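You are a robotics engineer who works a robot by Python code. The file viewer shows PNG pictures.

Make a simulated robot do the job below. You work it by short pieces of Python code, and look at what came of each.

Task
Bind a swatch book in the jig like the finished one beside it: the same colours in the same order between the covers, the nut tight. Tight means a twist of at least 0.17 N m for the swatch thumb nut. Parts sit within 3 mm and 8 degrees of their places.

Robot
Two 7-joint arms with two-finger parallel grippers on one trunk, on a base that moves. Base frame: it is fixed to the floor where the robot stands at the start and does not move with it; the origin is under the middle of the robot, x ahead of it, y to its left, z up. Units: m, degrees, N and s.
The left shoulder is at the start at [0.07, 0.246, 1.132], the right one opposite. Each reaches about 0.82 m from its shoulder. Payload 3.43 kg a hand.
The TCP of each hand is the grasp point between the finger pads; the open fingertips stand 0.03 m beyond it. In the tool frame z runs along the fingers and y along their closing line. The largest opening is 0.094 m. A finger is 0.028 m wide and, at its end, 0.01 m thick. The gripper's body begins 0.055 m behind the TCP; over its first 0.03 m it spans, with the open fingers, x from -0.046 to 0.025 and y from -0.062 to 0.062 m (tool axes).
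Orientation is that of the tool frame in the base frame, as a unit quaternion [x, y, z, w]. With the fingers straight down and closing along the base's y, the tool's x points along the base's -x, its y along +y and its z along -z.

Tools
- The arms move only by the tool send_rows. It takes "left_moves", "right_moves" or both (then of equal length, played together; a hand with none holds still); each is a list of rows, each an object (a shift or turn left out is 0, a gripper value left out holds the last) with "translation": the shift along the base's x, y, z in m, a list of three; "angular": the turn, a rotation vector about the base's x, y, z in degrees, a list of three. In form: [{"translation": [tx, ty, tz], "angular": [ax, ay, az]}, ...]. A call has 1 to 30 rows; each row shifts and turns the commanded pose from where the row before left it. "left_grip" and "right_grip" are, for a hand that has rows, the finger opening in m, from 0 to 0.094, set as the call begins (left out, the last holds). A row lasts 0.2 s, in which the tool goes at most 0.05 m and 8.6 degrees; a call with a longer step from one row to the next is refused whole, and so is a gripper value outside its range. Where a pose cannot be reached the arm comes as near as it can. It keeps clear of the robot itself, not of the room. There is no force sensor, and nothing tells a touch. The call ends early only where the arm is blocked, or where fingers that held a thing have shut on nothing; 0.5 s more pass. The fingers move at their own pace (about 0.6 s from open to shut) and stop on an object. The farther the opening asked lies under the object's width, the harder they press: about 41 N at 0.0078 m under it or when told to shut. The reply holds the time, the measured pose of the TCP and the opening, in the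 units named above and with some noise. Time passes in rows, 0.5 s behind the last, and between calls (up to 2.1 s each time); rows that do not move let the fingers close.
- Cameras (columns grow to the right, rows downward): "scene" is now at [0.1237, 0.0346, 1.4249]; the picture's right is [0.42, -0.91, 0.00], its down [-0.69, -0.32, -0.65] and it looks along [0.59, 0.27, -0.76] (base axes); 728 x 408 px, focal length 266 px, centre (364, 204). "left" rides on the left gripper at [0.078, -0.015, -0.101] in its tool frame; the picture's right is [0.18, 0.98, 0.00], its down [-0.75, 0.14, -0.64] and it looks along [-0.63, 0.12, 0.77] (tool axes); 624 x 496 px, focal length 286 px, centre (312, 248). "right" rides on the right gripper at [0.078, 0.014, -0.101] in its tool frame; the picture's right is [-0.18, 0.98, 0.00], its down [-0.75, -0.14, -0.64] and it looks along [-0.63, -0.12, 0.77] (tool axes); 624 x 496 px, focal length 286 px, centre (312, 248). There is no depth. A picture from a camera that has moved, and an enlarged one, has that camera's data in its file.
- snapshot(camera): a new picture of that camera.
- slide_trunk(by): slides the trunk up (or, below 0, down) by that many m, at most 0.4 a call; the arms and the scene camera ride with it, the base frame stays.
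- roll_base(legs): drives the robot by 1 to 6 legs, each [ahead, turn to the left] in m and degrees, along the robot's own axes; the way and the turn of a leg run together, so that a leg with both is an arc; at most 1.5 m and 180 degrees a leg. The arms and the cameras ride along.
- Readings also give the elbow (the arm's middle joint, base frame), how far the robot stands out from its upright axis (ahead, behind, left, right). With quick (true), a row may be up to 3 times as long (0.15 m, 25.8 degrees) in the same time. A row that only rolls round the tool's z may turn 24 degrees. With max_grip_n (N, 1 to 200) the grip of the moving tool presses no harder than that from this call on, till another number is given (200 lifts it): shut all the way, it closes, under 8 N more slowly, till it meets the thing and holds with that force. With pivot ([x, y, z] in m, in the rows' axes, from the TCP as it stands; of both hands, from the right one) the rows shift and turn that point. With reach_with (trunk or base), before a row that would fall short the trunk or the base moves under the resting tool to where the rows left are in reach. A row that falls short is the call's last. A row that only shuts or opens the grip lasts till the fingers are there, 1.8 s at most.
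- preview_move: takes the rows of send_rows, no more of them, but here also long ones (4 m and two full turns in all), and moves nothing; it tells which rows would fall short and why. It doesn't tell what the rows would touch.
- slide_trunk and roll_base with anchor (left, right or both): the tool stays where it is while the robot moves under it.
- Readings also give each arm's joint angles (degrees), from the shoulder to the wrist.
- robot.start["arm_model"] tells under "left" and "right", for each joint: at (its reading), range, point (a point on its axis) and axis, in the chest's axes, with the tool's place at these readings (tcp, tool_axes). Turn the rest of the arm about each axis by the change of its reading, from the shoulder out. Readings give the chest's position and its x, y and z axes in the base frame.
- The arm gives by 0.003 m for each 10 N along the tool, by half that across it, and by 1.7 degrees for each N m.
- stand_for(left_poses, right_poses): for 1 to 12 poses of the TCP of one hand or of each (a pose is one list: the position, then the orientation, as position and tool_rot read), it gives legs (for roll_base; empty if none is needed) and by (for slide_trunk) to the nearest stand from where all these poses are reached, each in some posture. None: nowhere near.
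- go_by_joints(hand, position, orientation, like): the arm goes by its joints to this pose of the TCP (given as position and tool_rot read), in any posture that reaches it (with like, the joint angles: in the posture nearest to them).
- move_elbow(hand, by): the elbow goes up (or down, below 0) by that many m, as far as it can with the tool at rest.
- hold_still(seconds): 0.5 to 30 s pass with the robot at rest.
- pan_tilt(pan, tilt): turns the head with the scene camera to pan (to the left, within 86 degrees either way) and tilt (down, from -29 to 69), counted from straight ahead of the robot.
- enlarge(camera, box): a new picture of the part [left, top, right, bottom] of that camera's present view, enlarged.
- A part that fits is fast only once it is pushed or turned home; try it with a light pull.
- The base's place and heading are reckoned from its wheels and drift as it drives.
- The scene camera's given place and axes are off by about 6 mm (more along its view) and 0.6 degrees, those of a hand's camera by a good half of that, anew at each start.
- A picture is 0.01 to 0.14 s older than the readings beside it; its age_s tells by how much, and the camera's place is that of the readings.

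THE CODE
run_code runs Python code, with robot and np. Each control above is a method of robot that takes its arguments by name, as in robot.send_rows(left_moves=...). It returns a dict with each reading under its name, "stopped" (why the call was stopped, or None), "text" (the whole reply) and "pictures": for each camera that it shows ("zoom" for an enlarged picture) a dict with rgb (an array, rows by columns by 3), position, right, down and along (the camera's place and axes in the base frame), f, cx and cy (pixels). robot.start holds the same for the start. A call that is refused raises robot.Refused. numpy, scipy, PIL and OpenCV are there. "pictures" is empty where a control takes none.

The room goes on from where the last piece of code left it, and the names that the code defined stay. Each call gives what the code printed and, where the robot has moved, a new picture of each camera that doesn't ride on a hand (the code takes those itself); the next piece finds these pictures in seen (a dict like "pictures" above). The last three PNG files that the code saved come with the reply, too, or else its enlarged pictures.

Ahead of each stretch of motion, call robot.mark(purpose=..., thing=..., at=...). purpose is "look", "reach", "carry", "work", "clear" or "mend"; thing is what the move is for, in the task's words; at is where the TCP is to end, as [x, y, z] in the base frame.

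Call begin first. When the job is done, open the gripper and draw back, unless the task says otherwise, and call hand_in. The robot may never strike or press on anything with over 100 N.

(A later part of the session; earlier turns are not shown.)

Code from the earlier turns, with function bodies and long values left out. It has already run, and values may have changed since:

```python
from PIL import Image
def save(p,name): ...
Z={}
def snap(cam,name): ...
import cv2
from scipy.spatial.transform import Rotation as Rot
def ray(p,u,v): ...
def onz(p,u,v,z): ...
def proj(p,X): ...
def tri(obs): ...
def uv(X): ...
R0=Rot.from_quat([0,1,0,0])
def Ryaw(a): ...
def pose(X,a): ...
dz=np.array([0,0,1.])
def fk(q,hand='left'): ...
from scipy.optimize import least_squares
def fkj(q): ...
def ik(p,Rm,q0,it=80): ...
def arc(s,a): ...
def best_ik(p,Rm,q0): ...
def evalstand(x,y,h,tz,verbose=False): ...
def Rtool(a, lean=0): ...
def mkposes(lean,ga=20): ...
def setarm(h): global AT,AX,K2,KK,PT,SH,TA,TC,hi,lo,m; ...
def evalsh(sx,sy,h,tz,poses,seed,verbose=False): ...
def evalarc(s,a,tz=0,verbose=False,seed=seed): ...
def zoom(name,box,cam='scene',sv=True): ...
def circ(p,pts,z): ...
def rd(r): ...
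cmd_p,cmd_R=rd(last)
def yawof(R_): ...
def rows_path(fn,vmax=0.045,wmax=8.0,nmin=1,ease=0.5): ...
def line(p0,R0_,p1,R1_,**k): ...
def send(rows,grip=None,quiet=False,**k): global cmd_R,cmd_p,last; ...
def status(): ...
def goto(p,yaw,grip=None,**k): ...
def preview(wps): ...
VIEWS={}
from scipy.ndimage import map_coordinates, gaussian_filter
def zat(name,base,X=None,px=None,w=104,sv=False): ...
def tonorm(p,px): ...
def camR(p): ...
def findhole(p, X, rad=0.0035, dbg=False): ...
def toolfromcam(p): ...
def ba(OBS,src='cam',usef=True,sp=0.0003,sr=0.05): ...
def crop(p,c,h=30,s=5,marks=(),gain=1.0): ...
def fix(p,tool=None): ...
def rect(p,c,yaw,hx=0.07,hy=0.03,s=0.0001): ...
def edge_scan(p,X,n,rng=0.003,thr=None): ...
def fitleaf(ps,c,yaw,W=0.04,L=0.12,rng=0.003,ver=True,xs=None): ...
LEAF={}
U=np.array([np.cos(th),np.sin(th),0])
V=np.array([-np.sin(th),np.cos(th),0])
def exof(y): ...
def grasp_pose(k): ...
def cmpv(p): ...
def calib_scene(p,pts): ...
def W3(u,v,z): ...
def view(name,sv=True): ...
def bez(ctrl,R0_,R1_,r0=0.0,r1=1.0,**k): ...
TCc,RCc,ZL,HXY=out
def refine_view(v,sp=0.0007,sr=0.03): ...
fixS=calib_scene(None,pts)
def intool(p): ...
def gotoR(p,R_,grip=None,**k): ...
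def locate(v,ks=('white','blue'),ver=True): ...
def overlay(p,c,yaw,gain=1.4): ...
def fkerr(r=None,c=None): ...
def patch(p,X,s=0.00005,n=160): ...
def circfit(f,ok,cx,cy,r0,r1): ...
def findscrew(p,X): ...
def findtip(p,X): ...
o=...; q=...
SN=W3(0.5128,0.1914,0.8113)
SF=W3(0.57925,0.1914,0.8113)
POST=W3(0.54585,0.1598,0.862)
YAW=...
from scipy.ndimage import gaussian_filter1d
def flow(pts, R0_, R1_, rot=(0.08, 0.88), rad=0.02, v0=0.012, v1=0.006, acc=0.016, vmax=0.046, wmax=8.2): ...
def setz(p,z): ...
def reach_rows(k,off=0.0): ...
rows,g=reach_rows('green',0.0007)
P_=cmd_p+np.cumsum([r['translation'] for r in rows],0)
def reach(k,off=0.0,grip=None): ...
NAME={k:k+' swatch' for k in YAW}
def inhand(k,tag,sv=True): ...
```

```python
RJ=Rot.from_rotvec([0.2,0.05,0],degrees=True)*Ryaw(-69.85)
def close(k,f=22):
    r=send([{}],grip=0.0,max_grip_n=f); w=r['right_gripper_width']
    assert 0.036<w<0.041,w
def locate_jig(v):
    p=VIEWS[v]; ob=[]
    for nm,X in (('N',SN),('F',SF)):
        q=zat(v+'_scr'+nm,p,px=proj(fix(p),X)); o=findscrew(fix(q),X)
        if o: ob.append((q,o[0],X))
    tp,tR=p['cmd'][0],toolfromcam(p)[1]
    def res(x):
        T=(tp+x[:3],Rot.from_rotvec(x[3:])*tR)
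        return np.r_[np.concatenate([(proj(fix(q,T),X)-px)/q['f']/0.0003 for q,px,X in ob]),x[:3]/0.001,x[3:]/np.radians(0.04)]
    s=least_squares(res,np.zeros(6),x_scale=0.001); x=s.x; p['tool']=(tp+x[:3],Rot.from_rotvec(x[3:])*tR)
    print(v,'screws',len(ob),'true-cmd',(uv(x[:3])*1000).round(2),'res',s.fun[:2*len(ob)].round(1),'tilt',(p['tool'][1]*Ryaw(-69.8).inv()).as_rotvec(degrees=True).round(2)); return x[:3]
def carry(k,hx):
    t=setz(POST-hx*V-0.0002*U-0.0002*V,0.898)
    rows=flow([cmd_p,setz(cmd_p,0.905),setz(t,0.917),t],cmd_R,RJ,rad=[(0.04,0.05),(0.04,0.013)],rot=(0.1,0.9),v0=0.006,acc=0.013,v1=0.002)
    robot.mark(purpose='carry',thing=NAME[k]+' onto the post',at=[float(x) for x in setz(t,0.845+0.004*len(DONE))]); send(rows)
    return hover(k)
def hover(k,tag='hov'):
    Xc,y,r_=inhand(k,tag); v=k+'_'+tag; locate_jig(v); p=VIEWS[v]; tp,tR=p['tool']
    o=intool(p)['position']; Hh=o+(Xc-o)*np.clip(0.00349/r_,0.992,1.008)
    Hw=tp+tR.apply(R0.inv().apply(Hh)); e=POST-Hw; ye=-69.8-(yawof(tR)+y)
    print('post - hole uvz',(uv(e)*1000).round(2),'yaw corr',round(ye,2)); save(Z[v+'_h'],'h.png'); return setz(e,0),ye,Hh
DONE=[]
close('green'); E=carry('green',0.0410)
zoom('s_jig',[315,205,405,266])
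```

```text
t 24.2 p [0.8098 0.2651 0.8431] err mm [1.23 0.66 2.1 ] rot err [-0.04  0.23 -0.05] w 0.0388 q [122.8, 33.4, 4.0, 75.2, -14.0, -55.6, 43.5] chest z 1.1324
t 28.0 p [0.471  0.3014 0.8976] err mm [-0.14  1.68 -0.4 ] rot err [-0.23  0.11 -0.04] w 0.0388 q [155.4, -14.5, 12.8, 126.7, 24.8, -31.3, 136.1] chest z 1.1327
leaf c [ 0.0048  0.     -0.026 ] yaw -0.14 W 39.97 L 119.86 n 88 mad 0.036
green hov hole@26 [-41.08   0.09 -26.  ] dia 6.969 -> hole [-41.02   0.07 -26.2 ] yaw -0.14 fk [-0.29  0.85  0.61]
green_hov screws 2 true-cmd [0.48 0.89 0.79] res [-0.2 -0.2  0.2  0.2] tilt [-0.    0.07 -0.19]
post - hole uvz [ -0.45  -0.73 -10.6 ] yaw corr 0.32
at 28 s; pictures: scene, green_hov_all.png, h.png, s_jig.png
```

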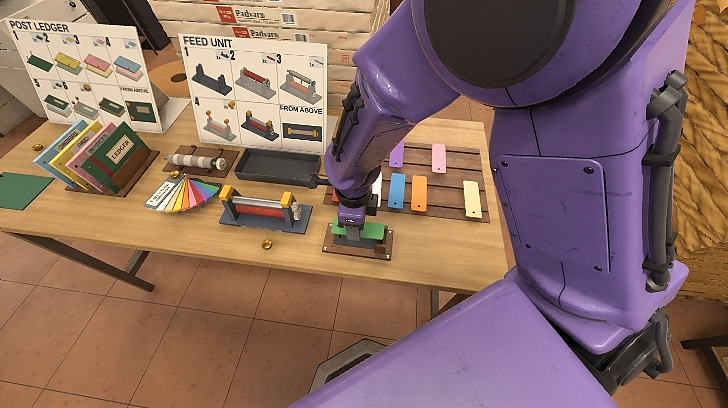

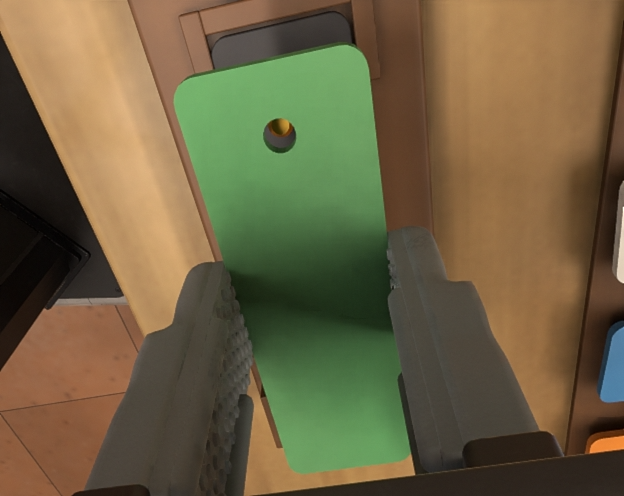

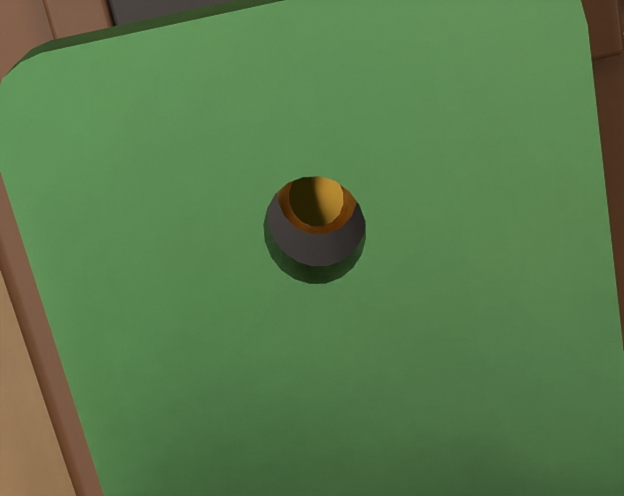

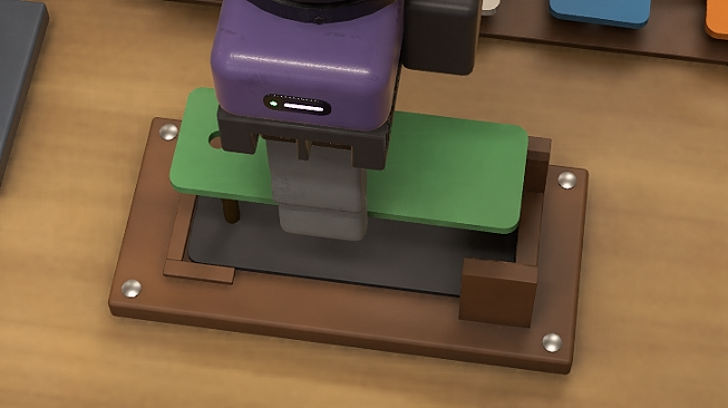

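```python
q=fix(Z['green_hov_h']); print(proj(q,POST),uv(onz(q,316,199.5,0.862)-POST)*1000)
def lower(E,z,vmax=0.010,bias=(0,0)):
    e,ye,Hh=E; dR=Rot.from_euler('z',ye,degrees=True); arm=cmd_R.apply(R0.inv().apply(Hh))
    t=cmd_p+e+arm-dR.apply(arm); d=t-cmd_p
    rows=[{'translation':[float(d[0]),float(d[1]),-0.002],'angular':[0,0,float(ye)]}]; rest=cmd_p[2]-0.002-z
    st=[0.003,0.003,0.004]; st=[s for i,s in enumerate(st) if sum(st[:i+1])<rest-0.001]; rest-=sum(st)
    n=int(np.ceil(rest/vmax))+(1 if rest>0.005 else 0); w=np.ones(n); 
    if n>1: w[-1]=0.4
    if n>2: w[0]=0.75
    st2=list(rest*w/w.sum()); b=bias[0]*U+bias[1]*V
    rows+=[{'translation':[0,0,-float(s)]} for s in st]+[{'translation':[float(b[0]*s/rest),float(b[1]*s/rest),-float(s)]} for s in st2]
    send(rows)
lower(E,0.8835)
def lowcheck(k,tag):
    v=k+'_'+tag; p=view(v,False); locate_jig(v); a=zat(v+'_all',p,px=(312,180),w=320,sv=True); h=zat(v+'_h',p,px=(292,135)); save(h,'h.png')
    c,y=fitleaf([intool(a)],[0.005,0,-0.026],0,xs=np.r_[np.linspace(-0.052,-0.025,20),np.linspace(0.036,0.045,10)],rng=0.0025); tp,tR=p['tool']
    print('tcp true',uv(tp)*1000,'leaf centre',uv(tp+tR.apply(R0.inv().apply(c)))*1000,'yaw',round(yawof(tR)+y,2),'fk',fkerr())
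lowcheck('green','thr')
```

```text
[317.6583 200.2099] [-0.1094  0.0715  0.    ]
t 29.3 p [0.4719 0.3002 0.8846] err mm [0.72 1.24 1.1 ] rot err [-0.23  0.11  0.15] w 0.0388 q [152.8, -14.7, 12.5, 126.4, 24.3, -28.6, 134.5] chest z 1.1327
green_thr screws 2 true-cmd [0.65 0.91 1.56] res [-0.4 -0.8  0.4  0.8] tilt [-0.01  0.01  0.35]
leaf c [ 0.0048  0.     -0.026 ] yaw -0.11 W 40.01 L 119.88 n 88 mad 0.019
tcp true [546.0862 118.782  885.0617] leaf centre [546.1506 113.958  859.0617] yaw -69.56 fk [0.06 0.93 1.45]
at 29 s; pictures: scene, green_thr_all.png, h.png
```

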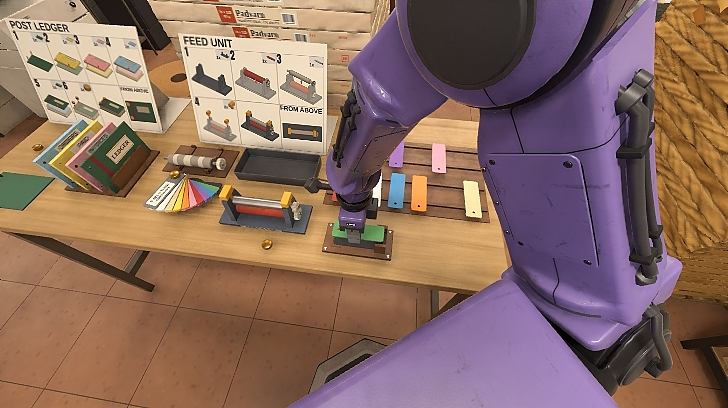

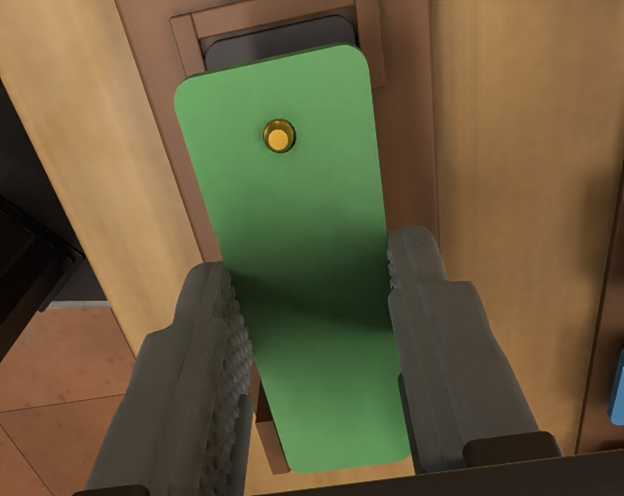

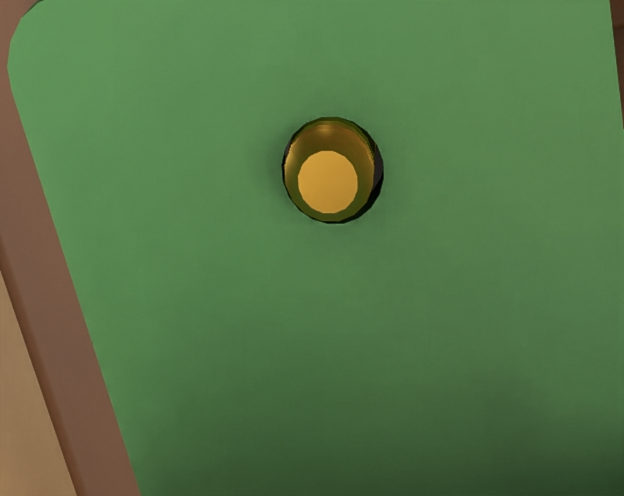

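```python
gotoR(setz(cmd_p+0.0005*V-0.0001*U,0.8452),cmd_R,vmax=0.010,ease=0.7)
lowcheck('green','low'); zoom('s_jig',[315,210,405,266])
```

```text
t 30.9 p [0.4721 0.2992 0.8478] err mm [ 1.18 -0.19  2.6 ] rot err [-0.58 -0.2   0.05] w 0.0388 q [145.4, -15.9, 11.5, 124.3, 23.9, -22.8, 132.2] chest z 1.1327
green_low screws 2 true-cmd [0.66 0.24 2.95] res [-0.4 -0.9  0.4  0.9] tilt [-0.36 -0.07  0.3 ]
leaf c [ 0.0044 -0.0001 -0.026 ] yaw -0.57 W 39.51 L 120.0 n 74 mad 0.09
tcp true [545.9892 118.6094 848.1455] leaf centre [545.8847 114.0818 822.1739] yaw -70.07 fk [-0.36 -0.14  3.2 ]
at 31 s; pictures: scene, green_low_all.png, h.png, s_jig.png
```

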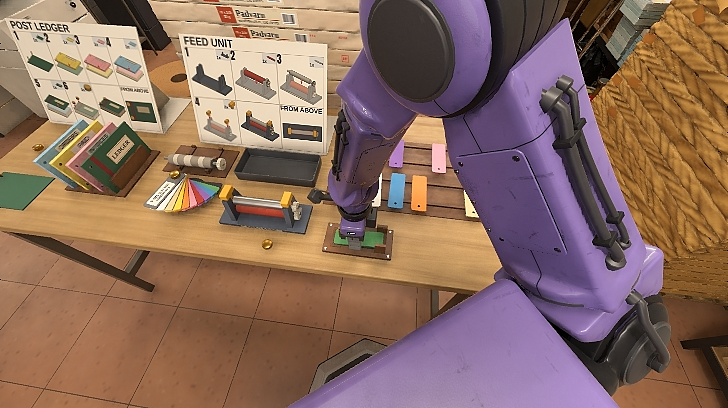

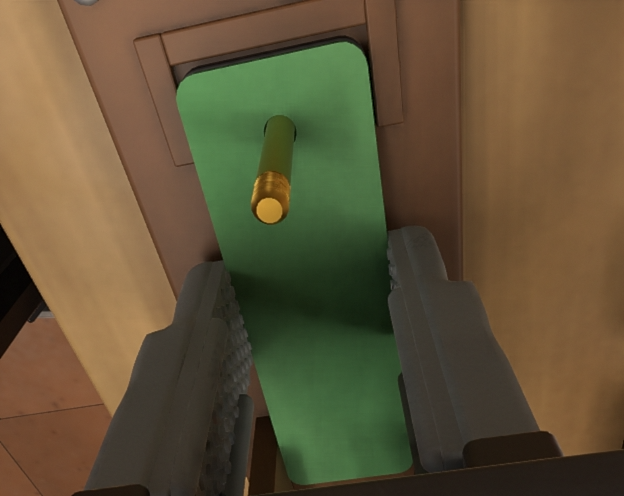

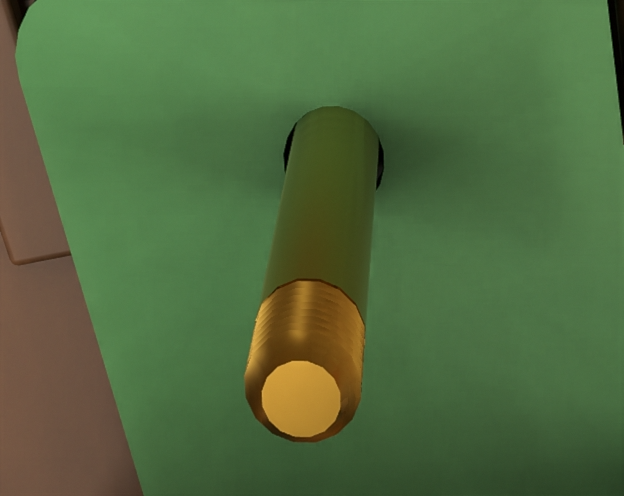

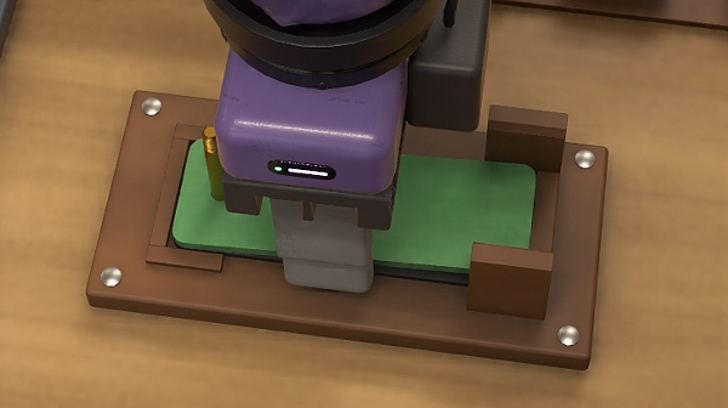

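```python
p=VIEWS['green_low']; a=zat('green_low_tail',p,px=(330,270),w=104); b=zoom('s_tail',[355,222,398,256],sv=False)
Image.fromarray(np.clip(a['rgb']*1.5,0,255).astype(np.uint8)).save('t.png'); save(b,'m.png')
q=fix(Z['green_low_h']); o=findtip(q,onz(q,301,398,0.862)); print('post tip',uv(o[1])*1000,o[2:])
G=fix(Z['r6_guide']); J1=fixS(Z['s1_jig'])
print('endwall base',uv(onz(G,273,237,0.8113)),uv(onz(G,557,265,0.8113)),uv(onz(J1,553,163,0.8113)))
for z in [0.821,0.823,0.825]: print(z,uv(onz(G,253,274,z)),uv(onz(J1,555,149,z)))
print('guide in base',uv(onz(G,257,97,0.8113)),'chamfer bottom',[uv(onz(G,162,220,z)) for z in (0.844,0.847)],'top in',uv(onz(G,131,228,0.8503)))
```

```text
post tip [546.1177 160.1063 862.    ] (np.float64(0.003999444980939807), np.float64(7.461289922821024e-07))
endwall base [0.5251 0.0531 0.8113] [0.5614 0.0537 0.8113] [0.5673 0.0534 0.8113]
0.821 [0.5253 0.0526 0.821 ] [0.5672 0.0533 0.821 ]
0.823 [0.5259 0.0537 0.823 ] [0.5661 0.0534 0.823 ]
0.825 [0.5266 0.0547 0.825 ] [0.5651 0.0534 0.825 ]
guide in base [0.5251 0.0712 0.8113] chamfer bottom [array([0.5242, 0.0697, 0.844 ]), array([0.5254, 0.0712, 0.847 ])] top in [0.5234 0.0715 0.8503]
at 31 s; pictures: t.png, m.png
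```

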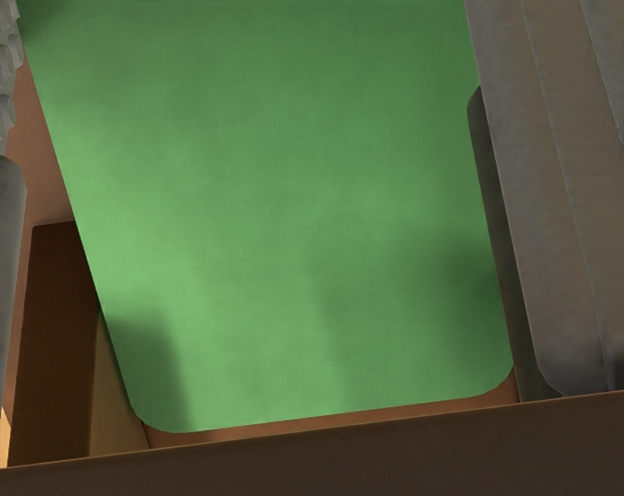

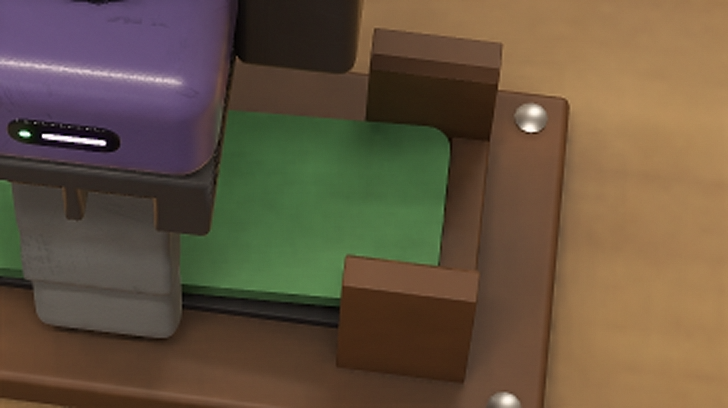

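```python
t=cmd_p+0.0011*V+0.0015*dz
robot.mark(purpose='mend',thing='green swatch',at=[float(x) for x in t])
gotoR(t,cmd_R,nmin=2)
lowcheck('green','low2'); zoom('s_tail',[355,222,398,256])
q=fix(Z['green_low2_h']); o=findtip(q,POST+0.0005*V); print('post tip',uv(o[1])*1000,o[2:])
```

```text
t 31.3 p [0.4721 0.2992 0.8478] err mm [ 1.56 -1.23  1.1 ] rot err [-0.33 -0.24  0.15] w 0.0388 q [145.5, -15.8, 11.5, 124.4, 23.9, -22.8, 132.1] chest z 1.1326
green_low2 screws 2 true-cmd [ 0.69 -0.85  1.46] res [-0.3 -0.8  0.3  0.8] tilt [-0.29 -0.03  0.29]
leaf c [ 0.0044 -0.0002 -0.026 ] yaw -0.68 W 39.51 L 120.0 n 74 mad 0.087
tcp true [546.0244 118.6244 848.1611] leaf centre [545.841  114.1362 822.1835] yaw -70.2 fk [-0.28 -1.71  1.97]
post tip [546.1578 160.135  862.    ] (np.float64(0.004005590490781943), np.float64(4.157729494608909e-06))
at 31 s; pictures: scene, green_low2_all.png, h.png, s_tail.png
```

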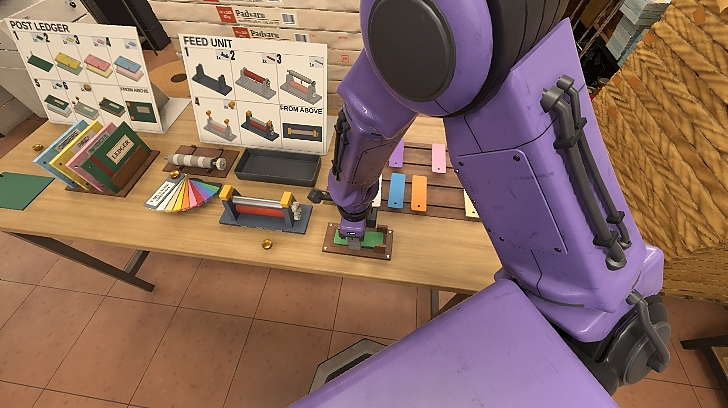

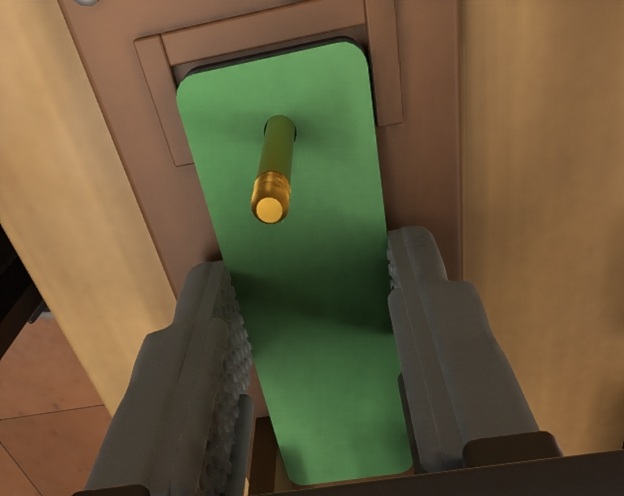

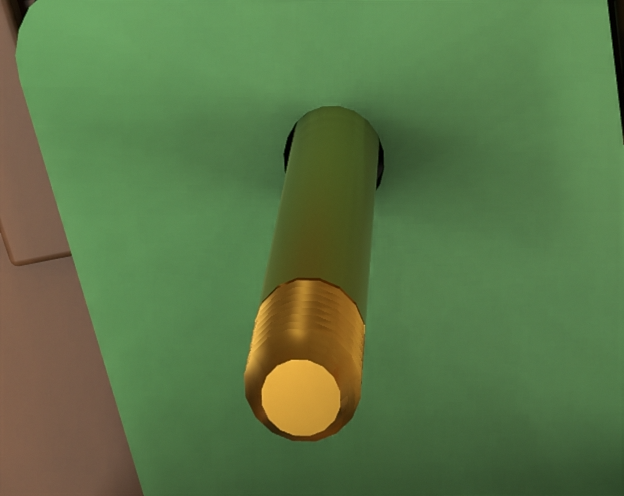

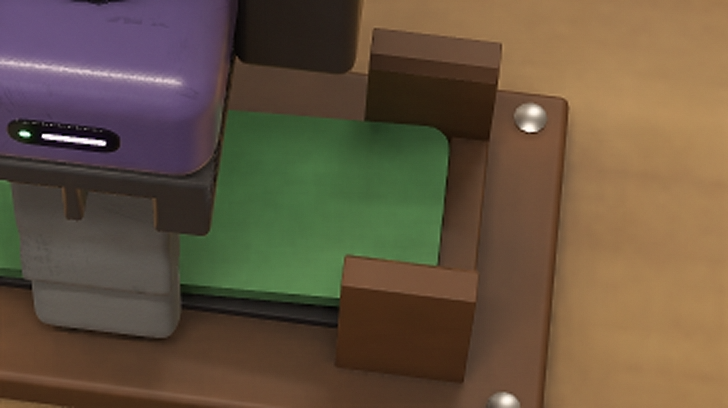

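```python
def fit3d(ps,c,yaw,pitch=0,xs=None,rng=0.0025,ends=(1,-1),W=0.04,L=0.12):
    x=np.r_[c,np.radians(yaw),np.radians(pitch),0]
    def fr(x): M=Rot.from_euler('ZYX',[x[3],-x[4],x[5]]).as_matrix(); return x[:3],M
    for it in range(4):
        c,M=fr(x); ex,ey=M[:,0],M[:,1]; ob=[]
        for p,xs_ in ps:
            for sg in (1,-1):
                for s in xs_:
                    X=c+s*ex+sg*W/2*ey; d=edge_scan(p,X,sg*ey,rng)
                    if d is not None: ob.append((p['position'],X+d*sg*ey-p['position'],1,sg*W/2))
                if sg in ends:
                  for y in np.linspace(-0.013,0.013,14):
                    X=c+y*ey+sg*L/2*ex; d=edge_scan(p,X,sg*ex,rng)
                    if d is not None: ob.append((p['position'],X+d*sg*ex-p['position'],0,sg*L/2))
        O=np.array([o[0] for o in ob]);D=np.array([o[1] for o in ob]);I=np.array([o[2] for o in ob]);T=np.array([o[3] for o in ob])
        def res(x):
            c,M=fr(x); o=(O-c)@M; d=D@M; P_=o-d*(o[:,2]/d[:,2])[:,None]; return np.r_[P_[np.arange(len(I)),I]-T,x[5]*0.02]
        s=least_squares(res,x,loss='cauchy',f_scale=0.0005 if it<2 else 0.0001,x_scale=[1e-3]*3+[0.02]*3); x=s.x
    c,M=fr(x); print('centre',uv(c)*1000,'yaw,pitch(tail up),roll',np.degrees(x[3:]).round(2),'tail top',uv(c+0.06*M[:,0])*1000,'tail bottom',uv(c+0.06*M[:,0]-0.004*M[:,2])*1000,'head top',uv(c-0.06*M[:,0])*1000,'hole',uv(c-0.046*M[:,0])*1000,len(ob),np.median(np.abs(s.fun))*1000)
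    return c,M
xs=np.r_[np.linspace(-0.052,-0.025,20),np.linspace(0.02,0.052,20)]
c,M=fit3d([(fix(Z['green_low2_all']),xs)],W3(0.546,0.1142,0.8225),-69.8,4)
```

```text
centre [546.0487 113.8146 823.1927] yaw,pitch(tail up),roll [-69.64   4.23  -0.14] tail top [546.2157  53.9782 827.6178] tail bottom [546.2067  53.6832 823.6287] head top [545.8816 173.6509 818.7675] hole [545.9206 159.6891 819.8   ] 108 0.023196617002632647
at 31 s; pictures: none, as the robot has not moved
```

```python
t=cmd_p+0.0005*V+0.003*dz
robot.mark(purpose='mend',thing='green swatch',at=[float(x) for x in t])
gotoR(t,cmd_R,nmin=2)
def lowcheck(k,tag,zc,pitch=0,sv=True):
    v=k+'_'+tag; p=view(v,False); locate_jig(v); a=zat(v+'_all',p,px=(312,180),w=320,sv=sv); tp,tR=p['tool']
    print('tcp true',uv(tp)*1000,'fk',fkerr())
    h=fix(zat(v+'_h',p,px=proj(fix(p),POST)))
    try: o=findtip(h,POST); print('post tip',uv(o[1])*1000,round(o[2]*1000,3),round(o[3]*1000,3))
    except Exception as e: print('no tip')
    return fit3d([(fix(a),xs)],W3(0.546,0.1144,zc if zc else tp[2]-0.0262),-69.8,pitch)
c,M=lowcheck('green','low3',0.8237,4)
```

```text
t 32.1 p [0.4704 0.3014 0.8509] err mm [0.03 0.5  1.2 ] rot err [0.12 0.01 0.05] w 0.0388 q [145.9, -15.5, 11.8, 124.6, 24.0, -22.5, 131.9] chest z 1.1326
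green_low3 screws 2 true-cmd [-0.09  0.34  0.57] res [-0.2 -0.5  0.1  0.5] tilt [0.24 0.05 0.3 ]
tcp true [545.2478 120.3161 850.2684] fk [-0.68 -0.04  0.89]
post tip [545.8125 161.1146 862.    ] 3.978 0.047
centre [545.3403 115.7686 825.2934] yaw,pitch(tail up),roll [-69.64   3.71  -0.09] tail top [545.5107  55.8947 829.1765] tail bottom [545.5054  55.6358 825.1849] head top [545.17   175.6426 821.4103] hole [545.2098 161.672  822.3163] 108 0.02186582842526874
at 32 s; pictures: scene, green_low3_all.png
```

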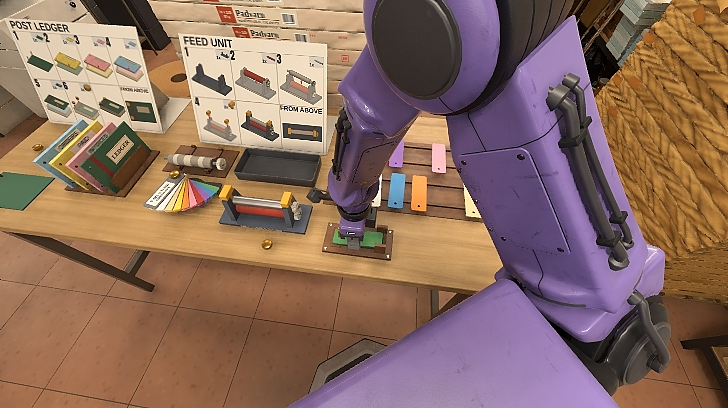

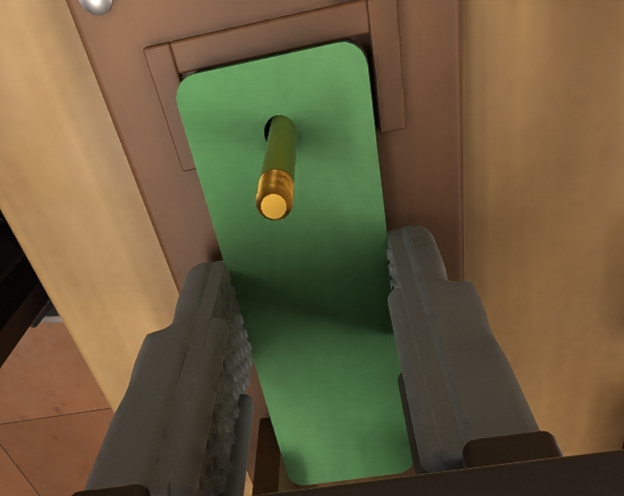

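```python
t=cmd_p-0.0006*V+0.0002*U-0.0035*dz
robot.mark(purpose='carry',thing='green swatch onto the post',at=[float(x) for x in t])
gotoR(t,cmd_R,nmin=2)
c,M=lowcheck('green','low4',0.8225,3.5,False)
if uv(c+0.06*M[:,0]-0.004*M[:,2])[1]>0.054:
    robot.mark(purpose='clear',thing='green swatch',at=[float(x) for x in t])
    send([{}],grip=0.049)
    c,M=lowcheck('green','rel',0.8193,0); zoom('s_jig',[315,210,405,266])
```

```text
t 32.9 p [0.4712 0.3019 0.8481] err mm [0.44 1.5  1.9 ] rot err [0.12 0.01 0.15] w 0.0388 q [145.3, -15.3, 11.6, 124.5, 23.8, -22.0, 131.5] chest z 1.1327
green_low4 screws 2 true-cmd [0.68 0.34 1.49] res [-0.2 -0.5  0.2  0.4] tilt [0.3  0.03 0.36]
tcp true [546.212  119.714  847.6851] fk [-0.31 -0.24  1.78]
post tip [546.1403 159.9475 862.    ] 4.077 0.357
centre [546.3109 115.1758 822.6553] yaw,pitch(tail up),roll [-69.57   3.68   0.02] tail top [546.553   55.3002 826.5092] tail bottom [546.5556  55.0433 822.5175] head top [546.0688 175.0514 818.8014] hole [546.1253 161.0804 819.7006] 108 0.02300835845302912
t 33.5 p [0.4718 0.3016 0.8463] err mm [1.04 1.2  0.1 ] rot err [ 0.28  0.04 -0.11] w 0.0488 q [145.1, -15.2, 11.6, 124.5, 23.8, -21.6, 131.4] chest z 1.1319
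green_rel screws 2 true-cmd [0.5  0.32 0.03] res [ 0.3  1.2 -0.3 -1.2] tilt [0.57 0.09 0.19]
tcp true [546.0341 119.6952 846.2338] fk [-0.02  0.47 -0.1 ]
post tip [545.9747 159.6105 862.    ] 3.559 0.241
centre [546.1533 114.788  818.8074] yaw,pitch(tail up),roll [-69.7   -0.28   0.  ] tail top [546.2617  54.7888 818.5176] tail bottom [546.262   54.8081 814.5176] head top [546.045  174.7872 819.0972] hole [546.0702 160.7874 819.0296] 108 0.020863225105079847
at 34 s; pictures: scene, green_rel_all.png, s_jig.png
```

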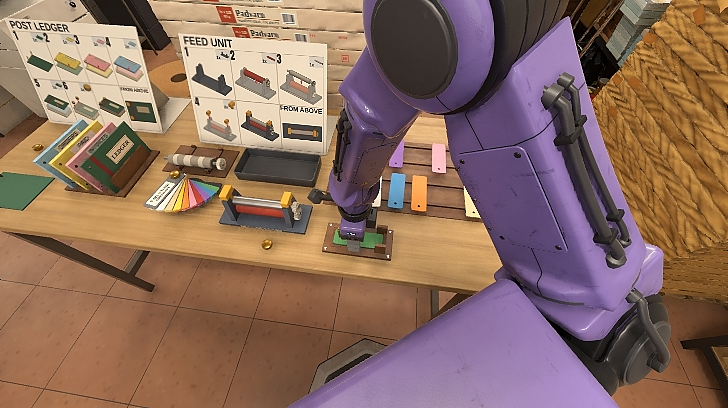

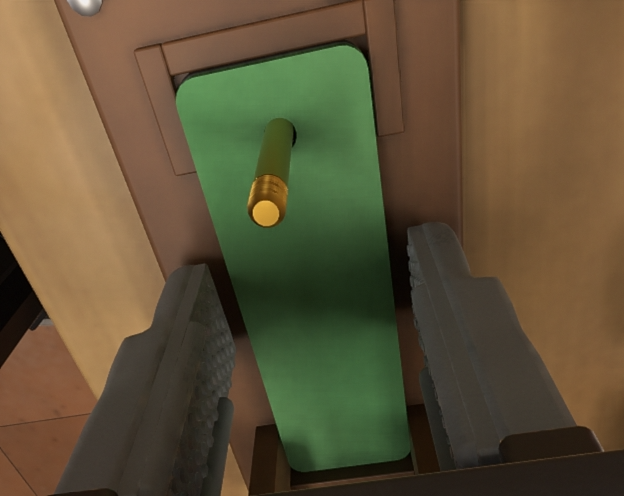

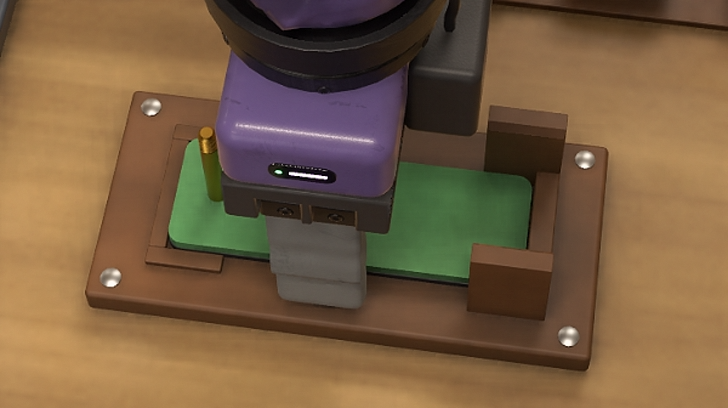

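```python
def findtip(p,X,rad=0.002):
    s=0.00005;n=110; im,ok=patch(p,X,s,n); im=gaussian_filter(im,(1,1,0)); gy,gx=np.gradient(im,axis=(0,1))
    a=np.linspace(0,2*np.pi,60,endpoint=False); r_=rad/s; g=np.arange(-45,46); sc=np.zeros((91,91))
    for t in a:
        rg=np.minimum(np.linalg.norm(gx*np.cos(t)+gy*np.sin(t),axis=-1),10); yy,xx=np.meshgrid(n+g+r_*np.sin(t),n+g+r_*np.cos(t),indexing='ij'); sc+=map_coordinates(rg,[yy,xx],order=1)
    sc=gaussian_filter(sc,1); i,j=np.unravel_index(sc.argmax(),sc.shape); Xc=np.array([X[0]+g[j]*s,X[1]+g[i]*s,X[2]]); return proj(p,Xc),Xc,sc.max()/60/1000,np.median(sc)/60/1000
for v in ['green_hov','green_thr','green_low2','green_low3','green_low4','green_rel']:
    o=findtip(fix(Z[v+'_h']),POST); print(v,uv(o[1])*1000,o[2]*1000,o[3]*1000)
POST=o[1]; DONE.append('green')
reach('blue')
```

```text
green_hov [545.8079 159.9753 862.    ] 6.7111410127391276 1.9042359284219998
green_thr [545.7783 160.0395 862.    ] 9.81921479877545 2.458321235183914
green_low2 [546.1289 160.1236 862.    ] 9.762040950057925 1.6874468546442078
green_low3 [545.7827 161.21   862.    ] 9.79979535533841 1.2743027460606788
green_low4 [545.7531 161.2741 862.    ] 9.758806634969156 1.273251810144616
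green_rel [545.7482 161.1161 862.    ] 9.812207238716432 1.2942299602387917
t 37.1 p [0.6504 0.2731 0.8423] err mm [-1.34  1.18  1.3 ] rot err [-0.02  0.11 -0.1 ] w 0.0488 q [136.4, 20.8, 1.3, 108.0, -22.8, -35.6, 60.1] chest z 1.1311
leaf c [ 0.0051 -0.001  -0.026 ] yaw 0.14 W 39.86 L 119.54 n 88 mad 0.021
blue pre hole@26 [-40.72  -1.1  -26.  ] dia 6.947 -> hole [-40.57  -1.17 -26.58] yaw 0.14 fk [0.21 1.78 1.23]
at 37 s; pictures: scene, blue_pre_all.png
```

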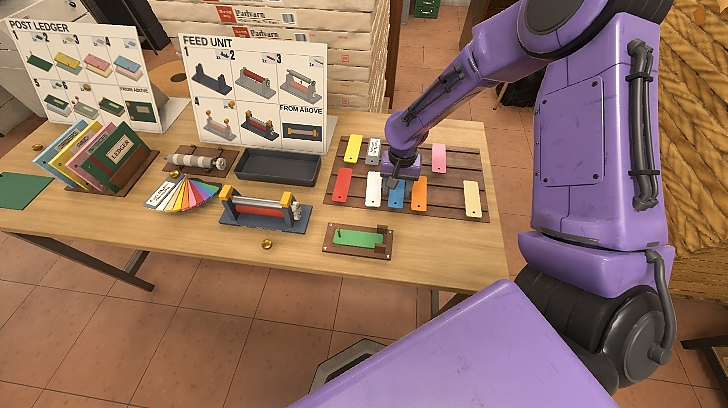

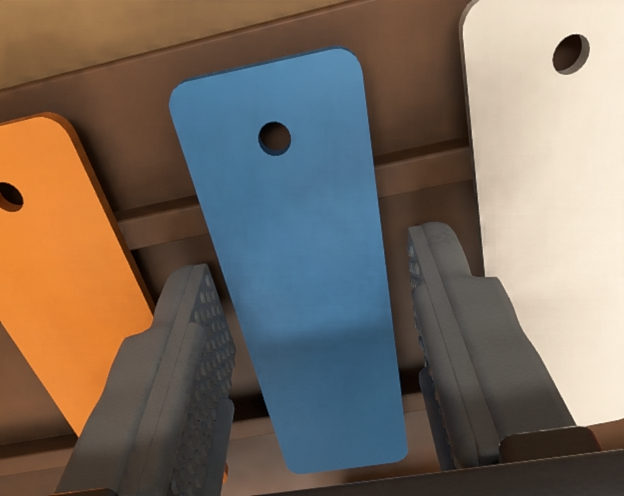

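```python
RJ=Rot.from_rotvec([0.2,0.05,0],degrees=True)*Ryaw(-69.7)
def carry(k,hx):
    t=setz(POST-hx*V-0.0005*U-0.0008*V,0.8968)
    rows=flow([cmd_p,setz(cmd_p,0.905),setz(t,0.917),t],cmd_R,RJ,rad=[(0.04,0.05),(0.04,0.013)],rot=(0.1,0.9),v0=0.006,acc=0.013,v1=0.002)
    robot.mark(purpose='carry',thing=NAME[k]+' onto the post',at=[float(x) for x in setz(t,0.845+0.004*len(DONE))]); send(rows)
    return hover(k)
def hover(k,tag='hov'):
    Xc,y,r_=inhand(k,tag,False); v=k+'_'+tag; locate_jig(v); p=VIEWS[v]; tp,tR=p['tool']
    o=intool(p)['position']; Hh=o+(Xc-o)*np.clip(0.00349/r_,0.992,1.008)
    tip=findtip(fix(Z[v+'_h']),POST); print('tip seen - stored',(uv(tip[1]-POST)*1000).round(2),round(tip[2]*1000,1))
    Hw=tp+tR.apply(R0.inv().apply(Hh)); e=POST-Hw; ye=-69.8-(yawof(tR)+y)
    print('post - hole uvz',(uv(e)*1000).round(2),'yaw corr',round(ye,2)); save(Z[v+'_h'],'h.png'); return setz(e,0),ye,Hh
close('blue'); E=carry('blue',0.0406)
```

```text
t 38.0 p [0.6505 0.2732 0.8418] err mm [-1.24  1.28  0.8 ] rot err [-0.02  0.11 -0.1 ] w 0.0391 q [136.2, 20.8, 1.3, 107.9, -22.9, -35.5, 60.1] chest z 1.1312
t 41.4 p [0.4705 0.3008 0.8978] err mm [0.13 0.17 1.  ] rot err [-0.    0.23  0.06] w 0.0391 q [154.9, -12.7, 13.6, 126.5, 20.4, -30.7, 139.4] chest z 1.1331
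leaf c [ 0.0052  0.0001 -0.026 ] yaw 0.05 W 40.03 L 120.02 n 88 mad 0.006
blue hov hole@26 [-40.7   -0.03 -26.  ] dia 6.946 -> hole [-40.54  -0.09 -26.6 ] yaw 0.05 fk [-0.07  2.66  2.23]
blue_hov screws 2 true-cmd [0.01 1.61 1.76] res [-0.1  0.6  0.1 -0.6] tilt [0.03 0.15 0.16]
tip seen - stored [-0.32 -0.58  0.  ] 6.6
post - hole uvz [  0.75  -0.78 -10.02] yaw corr -0.21
at 41 s; pictures: scene, h.png
```

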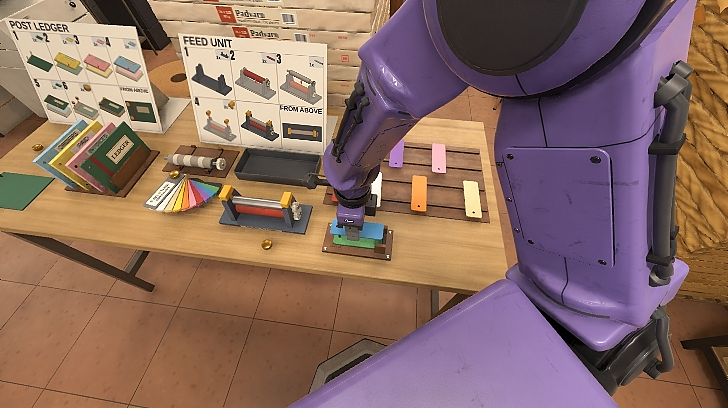

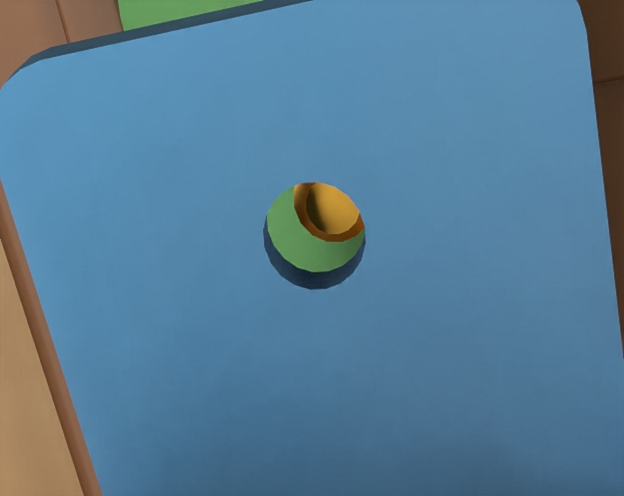

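```python
POST=POST-0.0001*U-0.0003*V
lower((0.00035*U-0.0007*V,-0.15,E[2]),0.8552,bias=(-0.0002,0.0010))
c,M=lowcheck('blue','low',None)
```

```text
t 43.4 p [0.4699 0.3019 0.8572] err mm [-0.41  0.98  2.  ] rot err [-0.07  0.14  0.31] w 0.0391 q [146.8, -14.0, 12.5, 124.7, 19.6, -23.5, 136.3] chest z 1.1331
blue_low screws 2 true-cmd [0.11 1.04 1.41] res [-0.   0.4  0.  -0.4] tilt [-0.02  0.1   0.23]
tcp true [545.3979 121.0571 856.6148] fk [0.08 2.11 2.38]
post tip [545.7739 161.3026 862.    ] 9.798 1.774
centre [545.4328 115.8806 830.8397] yaw,pitch(tail up),roll [-69.58  -0.03  -0.26] tail top [545.6621  55.8811 830.8082] tail bottom [545.644   55.8831 826.8083] head top [545.2036 175.8802 830.8713] hole [545.2571 161.8803 830.8639] 108 0.022798333765814555
at 43 s; pictures: scene, blue_low_all.png
```

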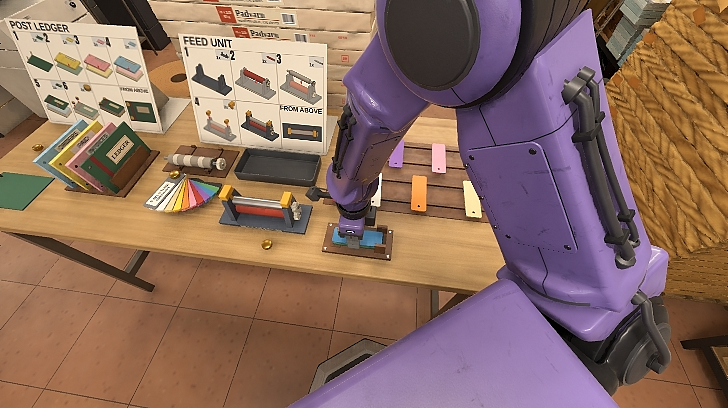

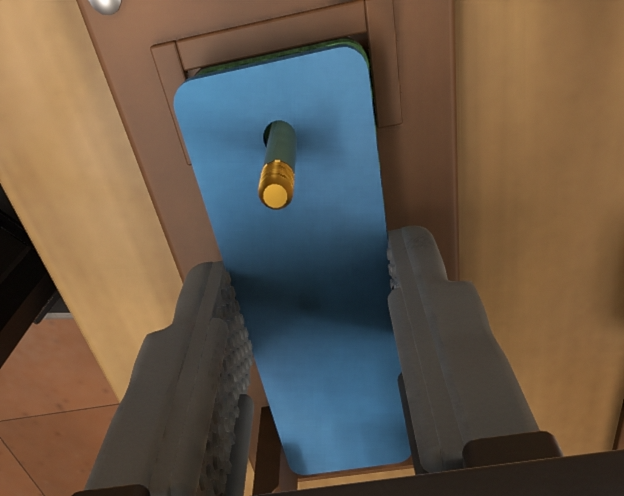

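```python
gotoR(cmd_p-0.0006*V+0.0003*U-0.0072*dz,cmd_R,nmin=2)
def release(k,grip=0.049):
    global POST
    robot.mark(purpose='clear',thing=NAME[k],at=[float(x) for x in cmd_p])
    send([{}],grip=grip); zt=0.8150+0.004*(len(DONE)+1)
    c,M=lowcheck(k,'rel',zt,0); o=findtip(fix(Z[k+'_rel_h']),POST)
    if o[2]>0.008: POST=0.5*(POST+o[1])
    ok=abs(c[2]-zt)<0.0008 and abs(M[2,0])<0.012; print('OK' if ok else 'NOT FLAT',zt)
    if ok: DONE.append(k)
    return ok
if release('blue'):
    o=reach('purple')
```

```text
t 44.2 p [0.4689 0.301  0.8498] err mm [-1.9   0.54  1.8 ] rot err [-0.16  0.2   0.21] w 0.0391 q [145.4, -14.1, 12.3, 124.3, 19.4, -22.3, 135.8] chest z 1.1331
t 45.1 p [0.4693 0.3006 0.8496] err mm [-1.5   0.14  1.6 ] rot err [-0.07  0.14 -0.36] w 0.0489 q [145.3, -14.2, 12.2, 124.4, 19.6, -22.2, 136.0] chest z 1.1331
blue_rel screws 2 true-cmd [0.01 1.06 1.03] res [-0.2 -0.4  0.1  0.3] tilt [ 0.12  0.13 -0.28]
tcp true [545.6006 120.4795 849.0296] fk [-0.27  1.92  1.74]
post tip [545.8036 161.2384 862.    ] 9.785 1.754
centre [545.4477 115.7111 822.8457] yaw,pitch(tail up),roll [-69.52  -0.09  -0.08] tail top [545.742   55.7119 822.7472] tail bottom [545.7362  55.7184 818.7472] head top [545.1534 175.7103 822.9441] hole [545.2221 161.7105 822.9211] 108 0.020909618057545626
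OK 0.823
t 48.8 p [0.7846 0.3329 0.8419] err mm [0.74 1.62 0.9 ] rot err [-0.13  0.09 -0.05] w 0.0489 q [116.5, 27.7, 12.2, 68.2, -13.9, -60.0, 51.5] chest z 1.1327
leaf c [ 0.005  -0.0009 -0.026 ] yaw 0.07 W 39.92 L 119.5 n 88 mad 0.004
purple pre hole@26 [-40.75  -0.93 -26.  ] dia 6.949 -> hole [-40.6   -0.99 -26.56] yaw 0.07 fk [0.79 2.69 2.41]
at 49 s; pictures: scene, blue_rel_all.png, purple_pre_all.png
```

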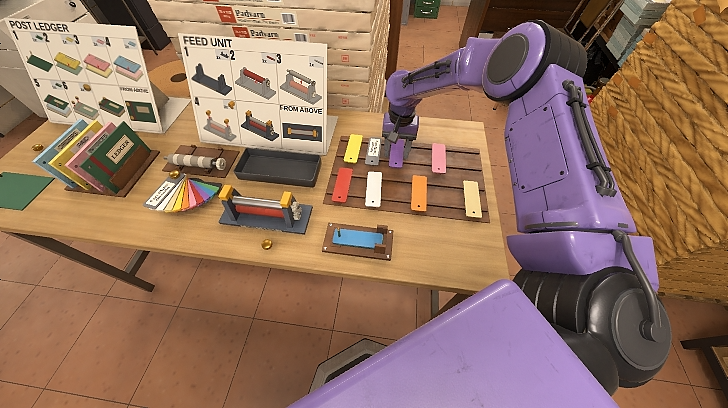

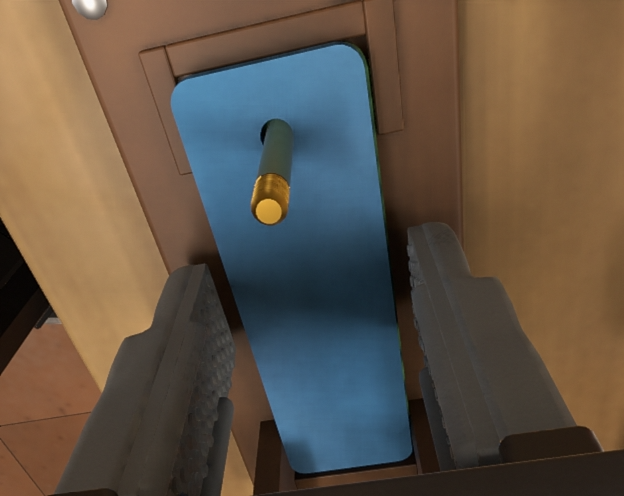

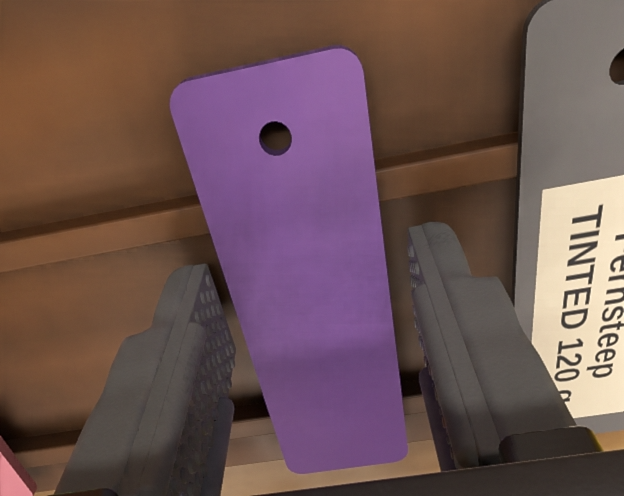

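```python
POST=W3(0.54578,0.16115,0.862); BIAS=np.array([0.0001,0.0013,0.0014])
RJ=Rot.from_rotvec([0.2,0.0,0],degrees=True)*Ryaw(-69.9)
def carry(k,hx):
    t=setz(POST-hx*V+0.00015*U,0.8975)-W3(*BIAS)
    rows=flow([cmd_p,setz(cmd_p,0.905),setz(t,0.917),t],cmd_R,RJ,rad=[(0.04,0.05),(0.04,0.013)],rot=(0.1,0.9),v0=0.006,acc=0.013,v1=0.002)
    robot.mark(purpose='carry',thing=NAME[k]+' onto the post',at=[float(x) for x in setz(t,0.845+0.004*len(DONE))]); send(rows)
    return hover(k)
close('purple'); E=carry('purple',0.0406)
```

```text
t 49.8 p [0.7846 0.333  0.8417] err mm [0.74 1.72 0.7 ] rot err [-0.13  0.09 -0.05] w 0.0389 q [116.4, 27.7, 12.2, 68.1, -13.9, -60.0, 51.5] chest z 1.1327
t 53.7 p [0.4705 0.3024 0.8969] err mm [-0.58  2.01  0.8 ] rot err [-0.35  0.39 -0.06] w 0.0389 q [154.6, -12.6, 13.4, 126.2, 20.3, -31.1, 139.9] chest z 1.1329
leaf c [ 0.0051  0.0001 -0.026 ] yaw -0.0 W 39.96 L 119.83 n 88 mad 0.006
purple hov hole@26 [-40.77   0.05 -26.  ] dia 6.949 -> hole [-40.62  -0.01 -26.55] yaw -0.0 fk [0.1  3.   2.33]
purple_hov screws 2 true-cmd [0.23 2.06 1.62] res [ 0.   0.9 -0.  -0.9] tilt [-0.11  0.32 -0.26]
tip seen - stored [ 0.03 -0.06  0.  ] 8.9
post - hole uvz [-0.3  -0.78 -9.17] yaw corr 0.27
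at 54 s; pictures: scene, h.png
```

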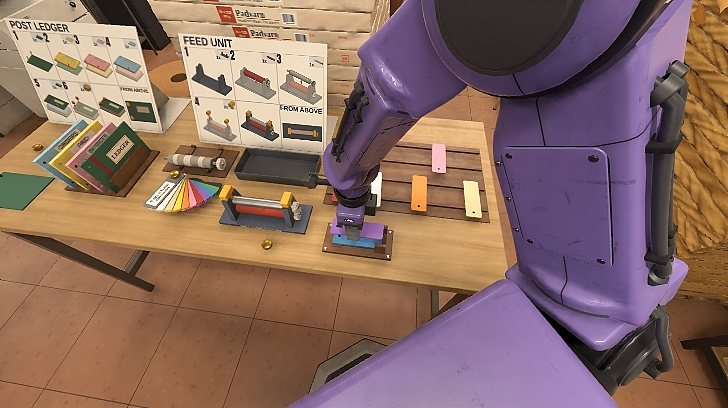

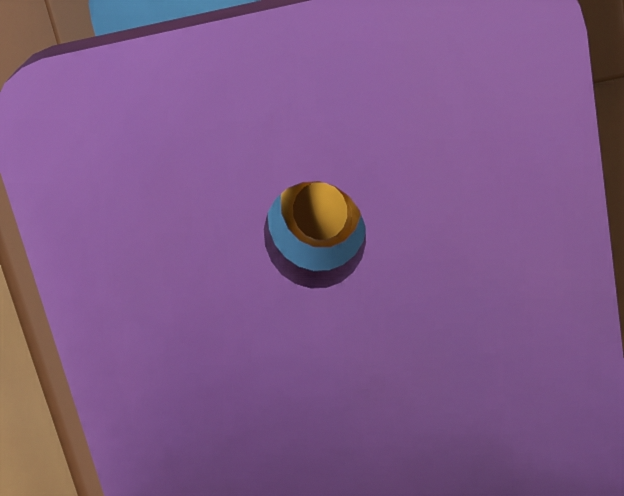

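```python
def place(k,E,grip=0.049):
    n=len(DONE)+1; zt=0.8150+0.004*n; p=VIEWS[k+'_hov']; zb=p['tool'][0][2]-p['cmd'][0][2]
    z=zt+0.0007-max(min(E[2][2]+0.0002,-0.026),-0.027)-max(zb,0.0012); drop=cmd_p[2]-z
    lower((E[0],0.6*E[1],E[2]),z,bias=(0,0.0004*drop/0.044))
    c,M=lowcheck(k,'low',None,sv=False)
    if abs(M[2,0])>0.02 or c[2]-zt>0.003: print('CHECK'); return False
    return release(k,grip)
if place('purple',E): o=reach('red',-0.001)
```

```text
t 55.8 p [0.4704 0.3037 0.8549] err mm [-0.64  3.73  2.47] rot err [-0.35  0.38 -0.22] w 0.0389 q [146.3, -13.9, 12.3, 124.4, 19.5, -23.7, 136.7] chest z 1.1329
purple_low screws 2 true-cmd [0.68 2.13 2.32] res [-0.3 -0.6  0.3  0.6] tilt [-0.16  0.33 -0.17]
tcp true [546.3314 120.9991 854.7472] fk [0.25 2.97 3.04]
post tip [545.9256 161.2562 862.    ] 9.718 1.816
centre [546.1741 115.7893 828.7402] yaw,pitch(tail up),roll [-70.    -0.03  -0.08] tail top [545.9688  55.7896 828.7042] tail bottom [545.9629  55.792  824.7042] head top [546.3794 175.7889 828.7762] hole [546.3315 161.789  828.7678] 108 0.02260630036177505
t 56.3 p [0.4695 0.3025 0.853 ] err mm [-1.54  2.53  0.57] rot err [-0.35  0.38 -0.22] w 0.0492 q [146.1, -14.0, 12.3, 124.3, 19.5, -23.4, 136.6] chest z 1.1329
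purple_rel screws 2 true-cmd [0.6  2.32 1.23] res [-0.2 -0.4  0.2  0.4] tilt [-0.11  0.2  -0.17]
tcp true [546.2453 121.1867 853.6623] fk [0.46 3.64 2.06]
post tip [545.8145 161.2438 862.    ] 9.811 1.843
centre [546.5544 115.7985 827.0742] yaw,pitch(tail up),roll [-69.58  -0.26  -0.09] tail top [546.7858  55.7996 826.7995] tail bottom [546.7791  55.8179 822.7995] head top [546.323  175.7975 827.3489] hole [546.377  161.7977 827.2848] 108 0.021045871962104
OK 0.827
t 59.9 p [0.5986 0.4174 0.8429] err mm [0.17 2.02 1.9 ] rot err [-0.34 -0.06 -0.05] w 0.0492 q [122.3, 7.7, 16.9, 85.0, -14.6, -49.7, 72.3] chest z 1.1335
leaf c [ 0.0042  0.0002 -0.026 ] yaw -0.0 W 39.61 L 119.05 n 88 mad 0.002
red pre hole@26 [-41.46   0.21 -26.  ] dia 6.899 -> hole [-41.07   0.06 -27.45] yaw -0.0 fk [0.85 2.59 3.1 ]
at 60 s; pictures: scene, purple_rel_all.png, red_pre_all.png
```

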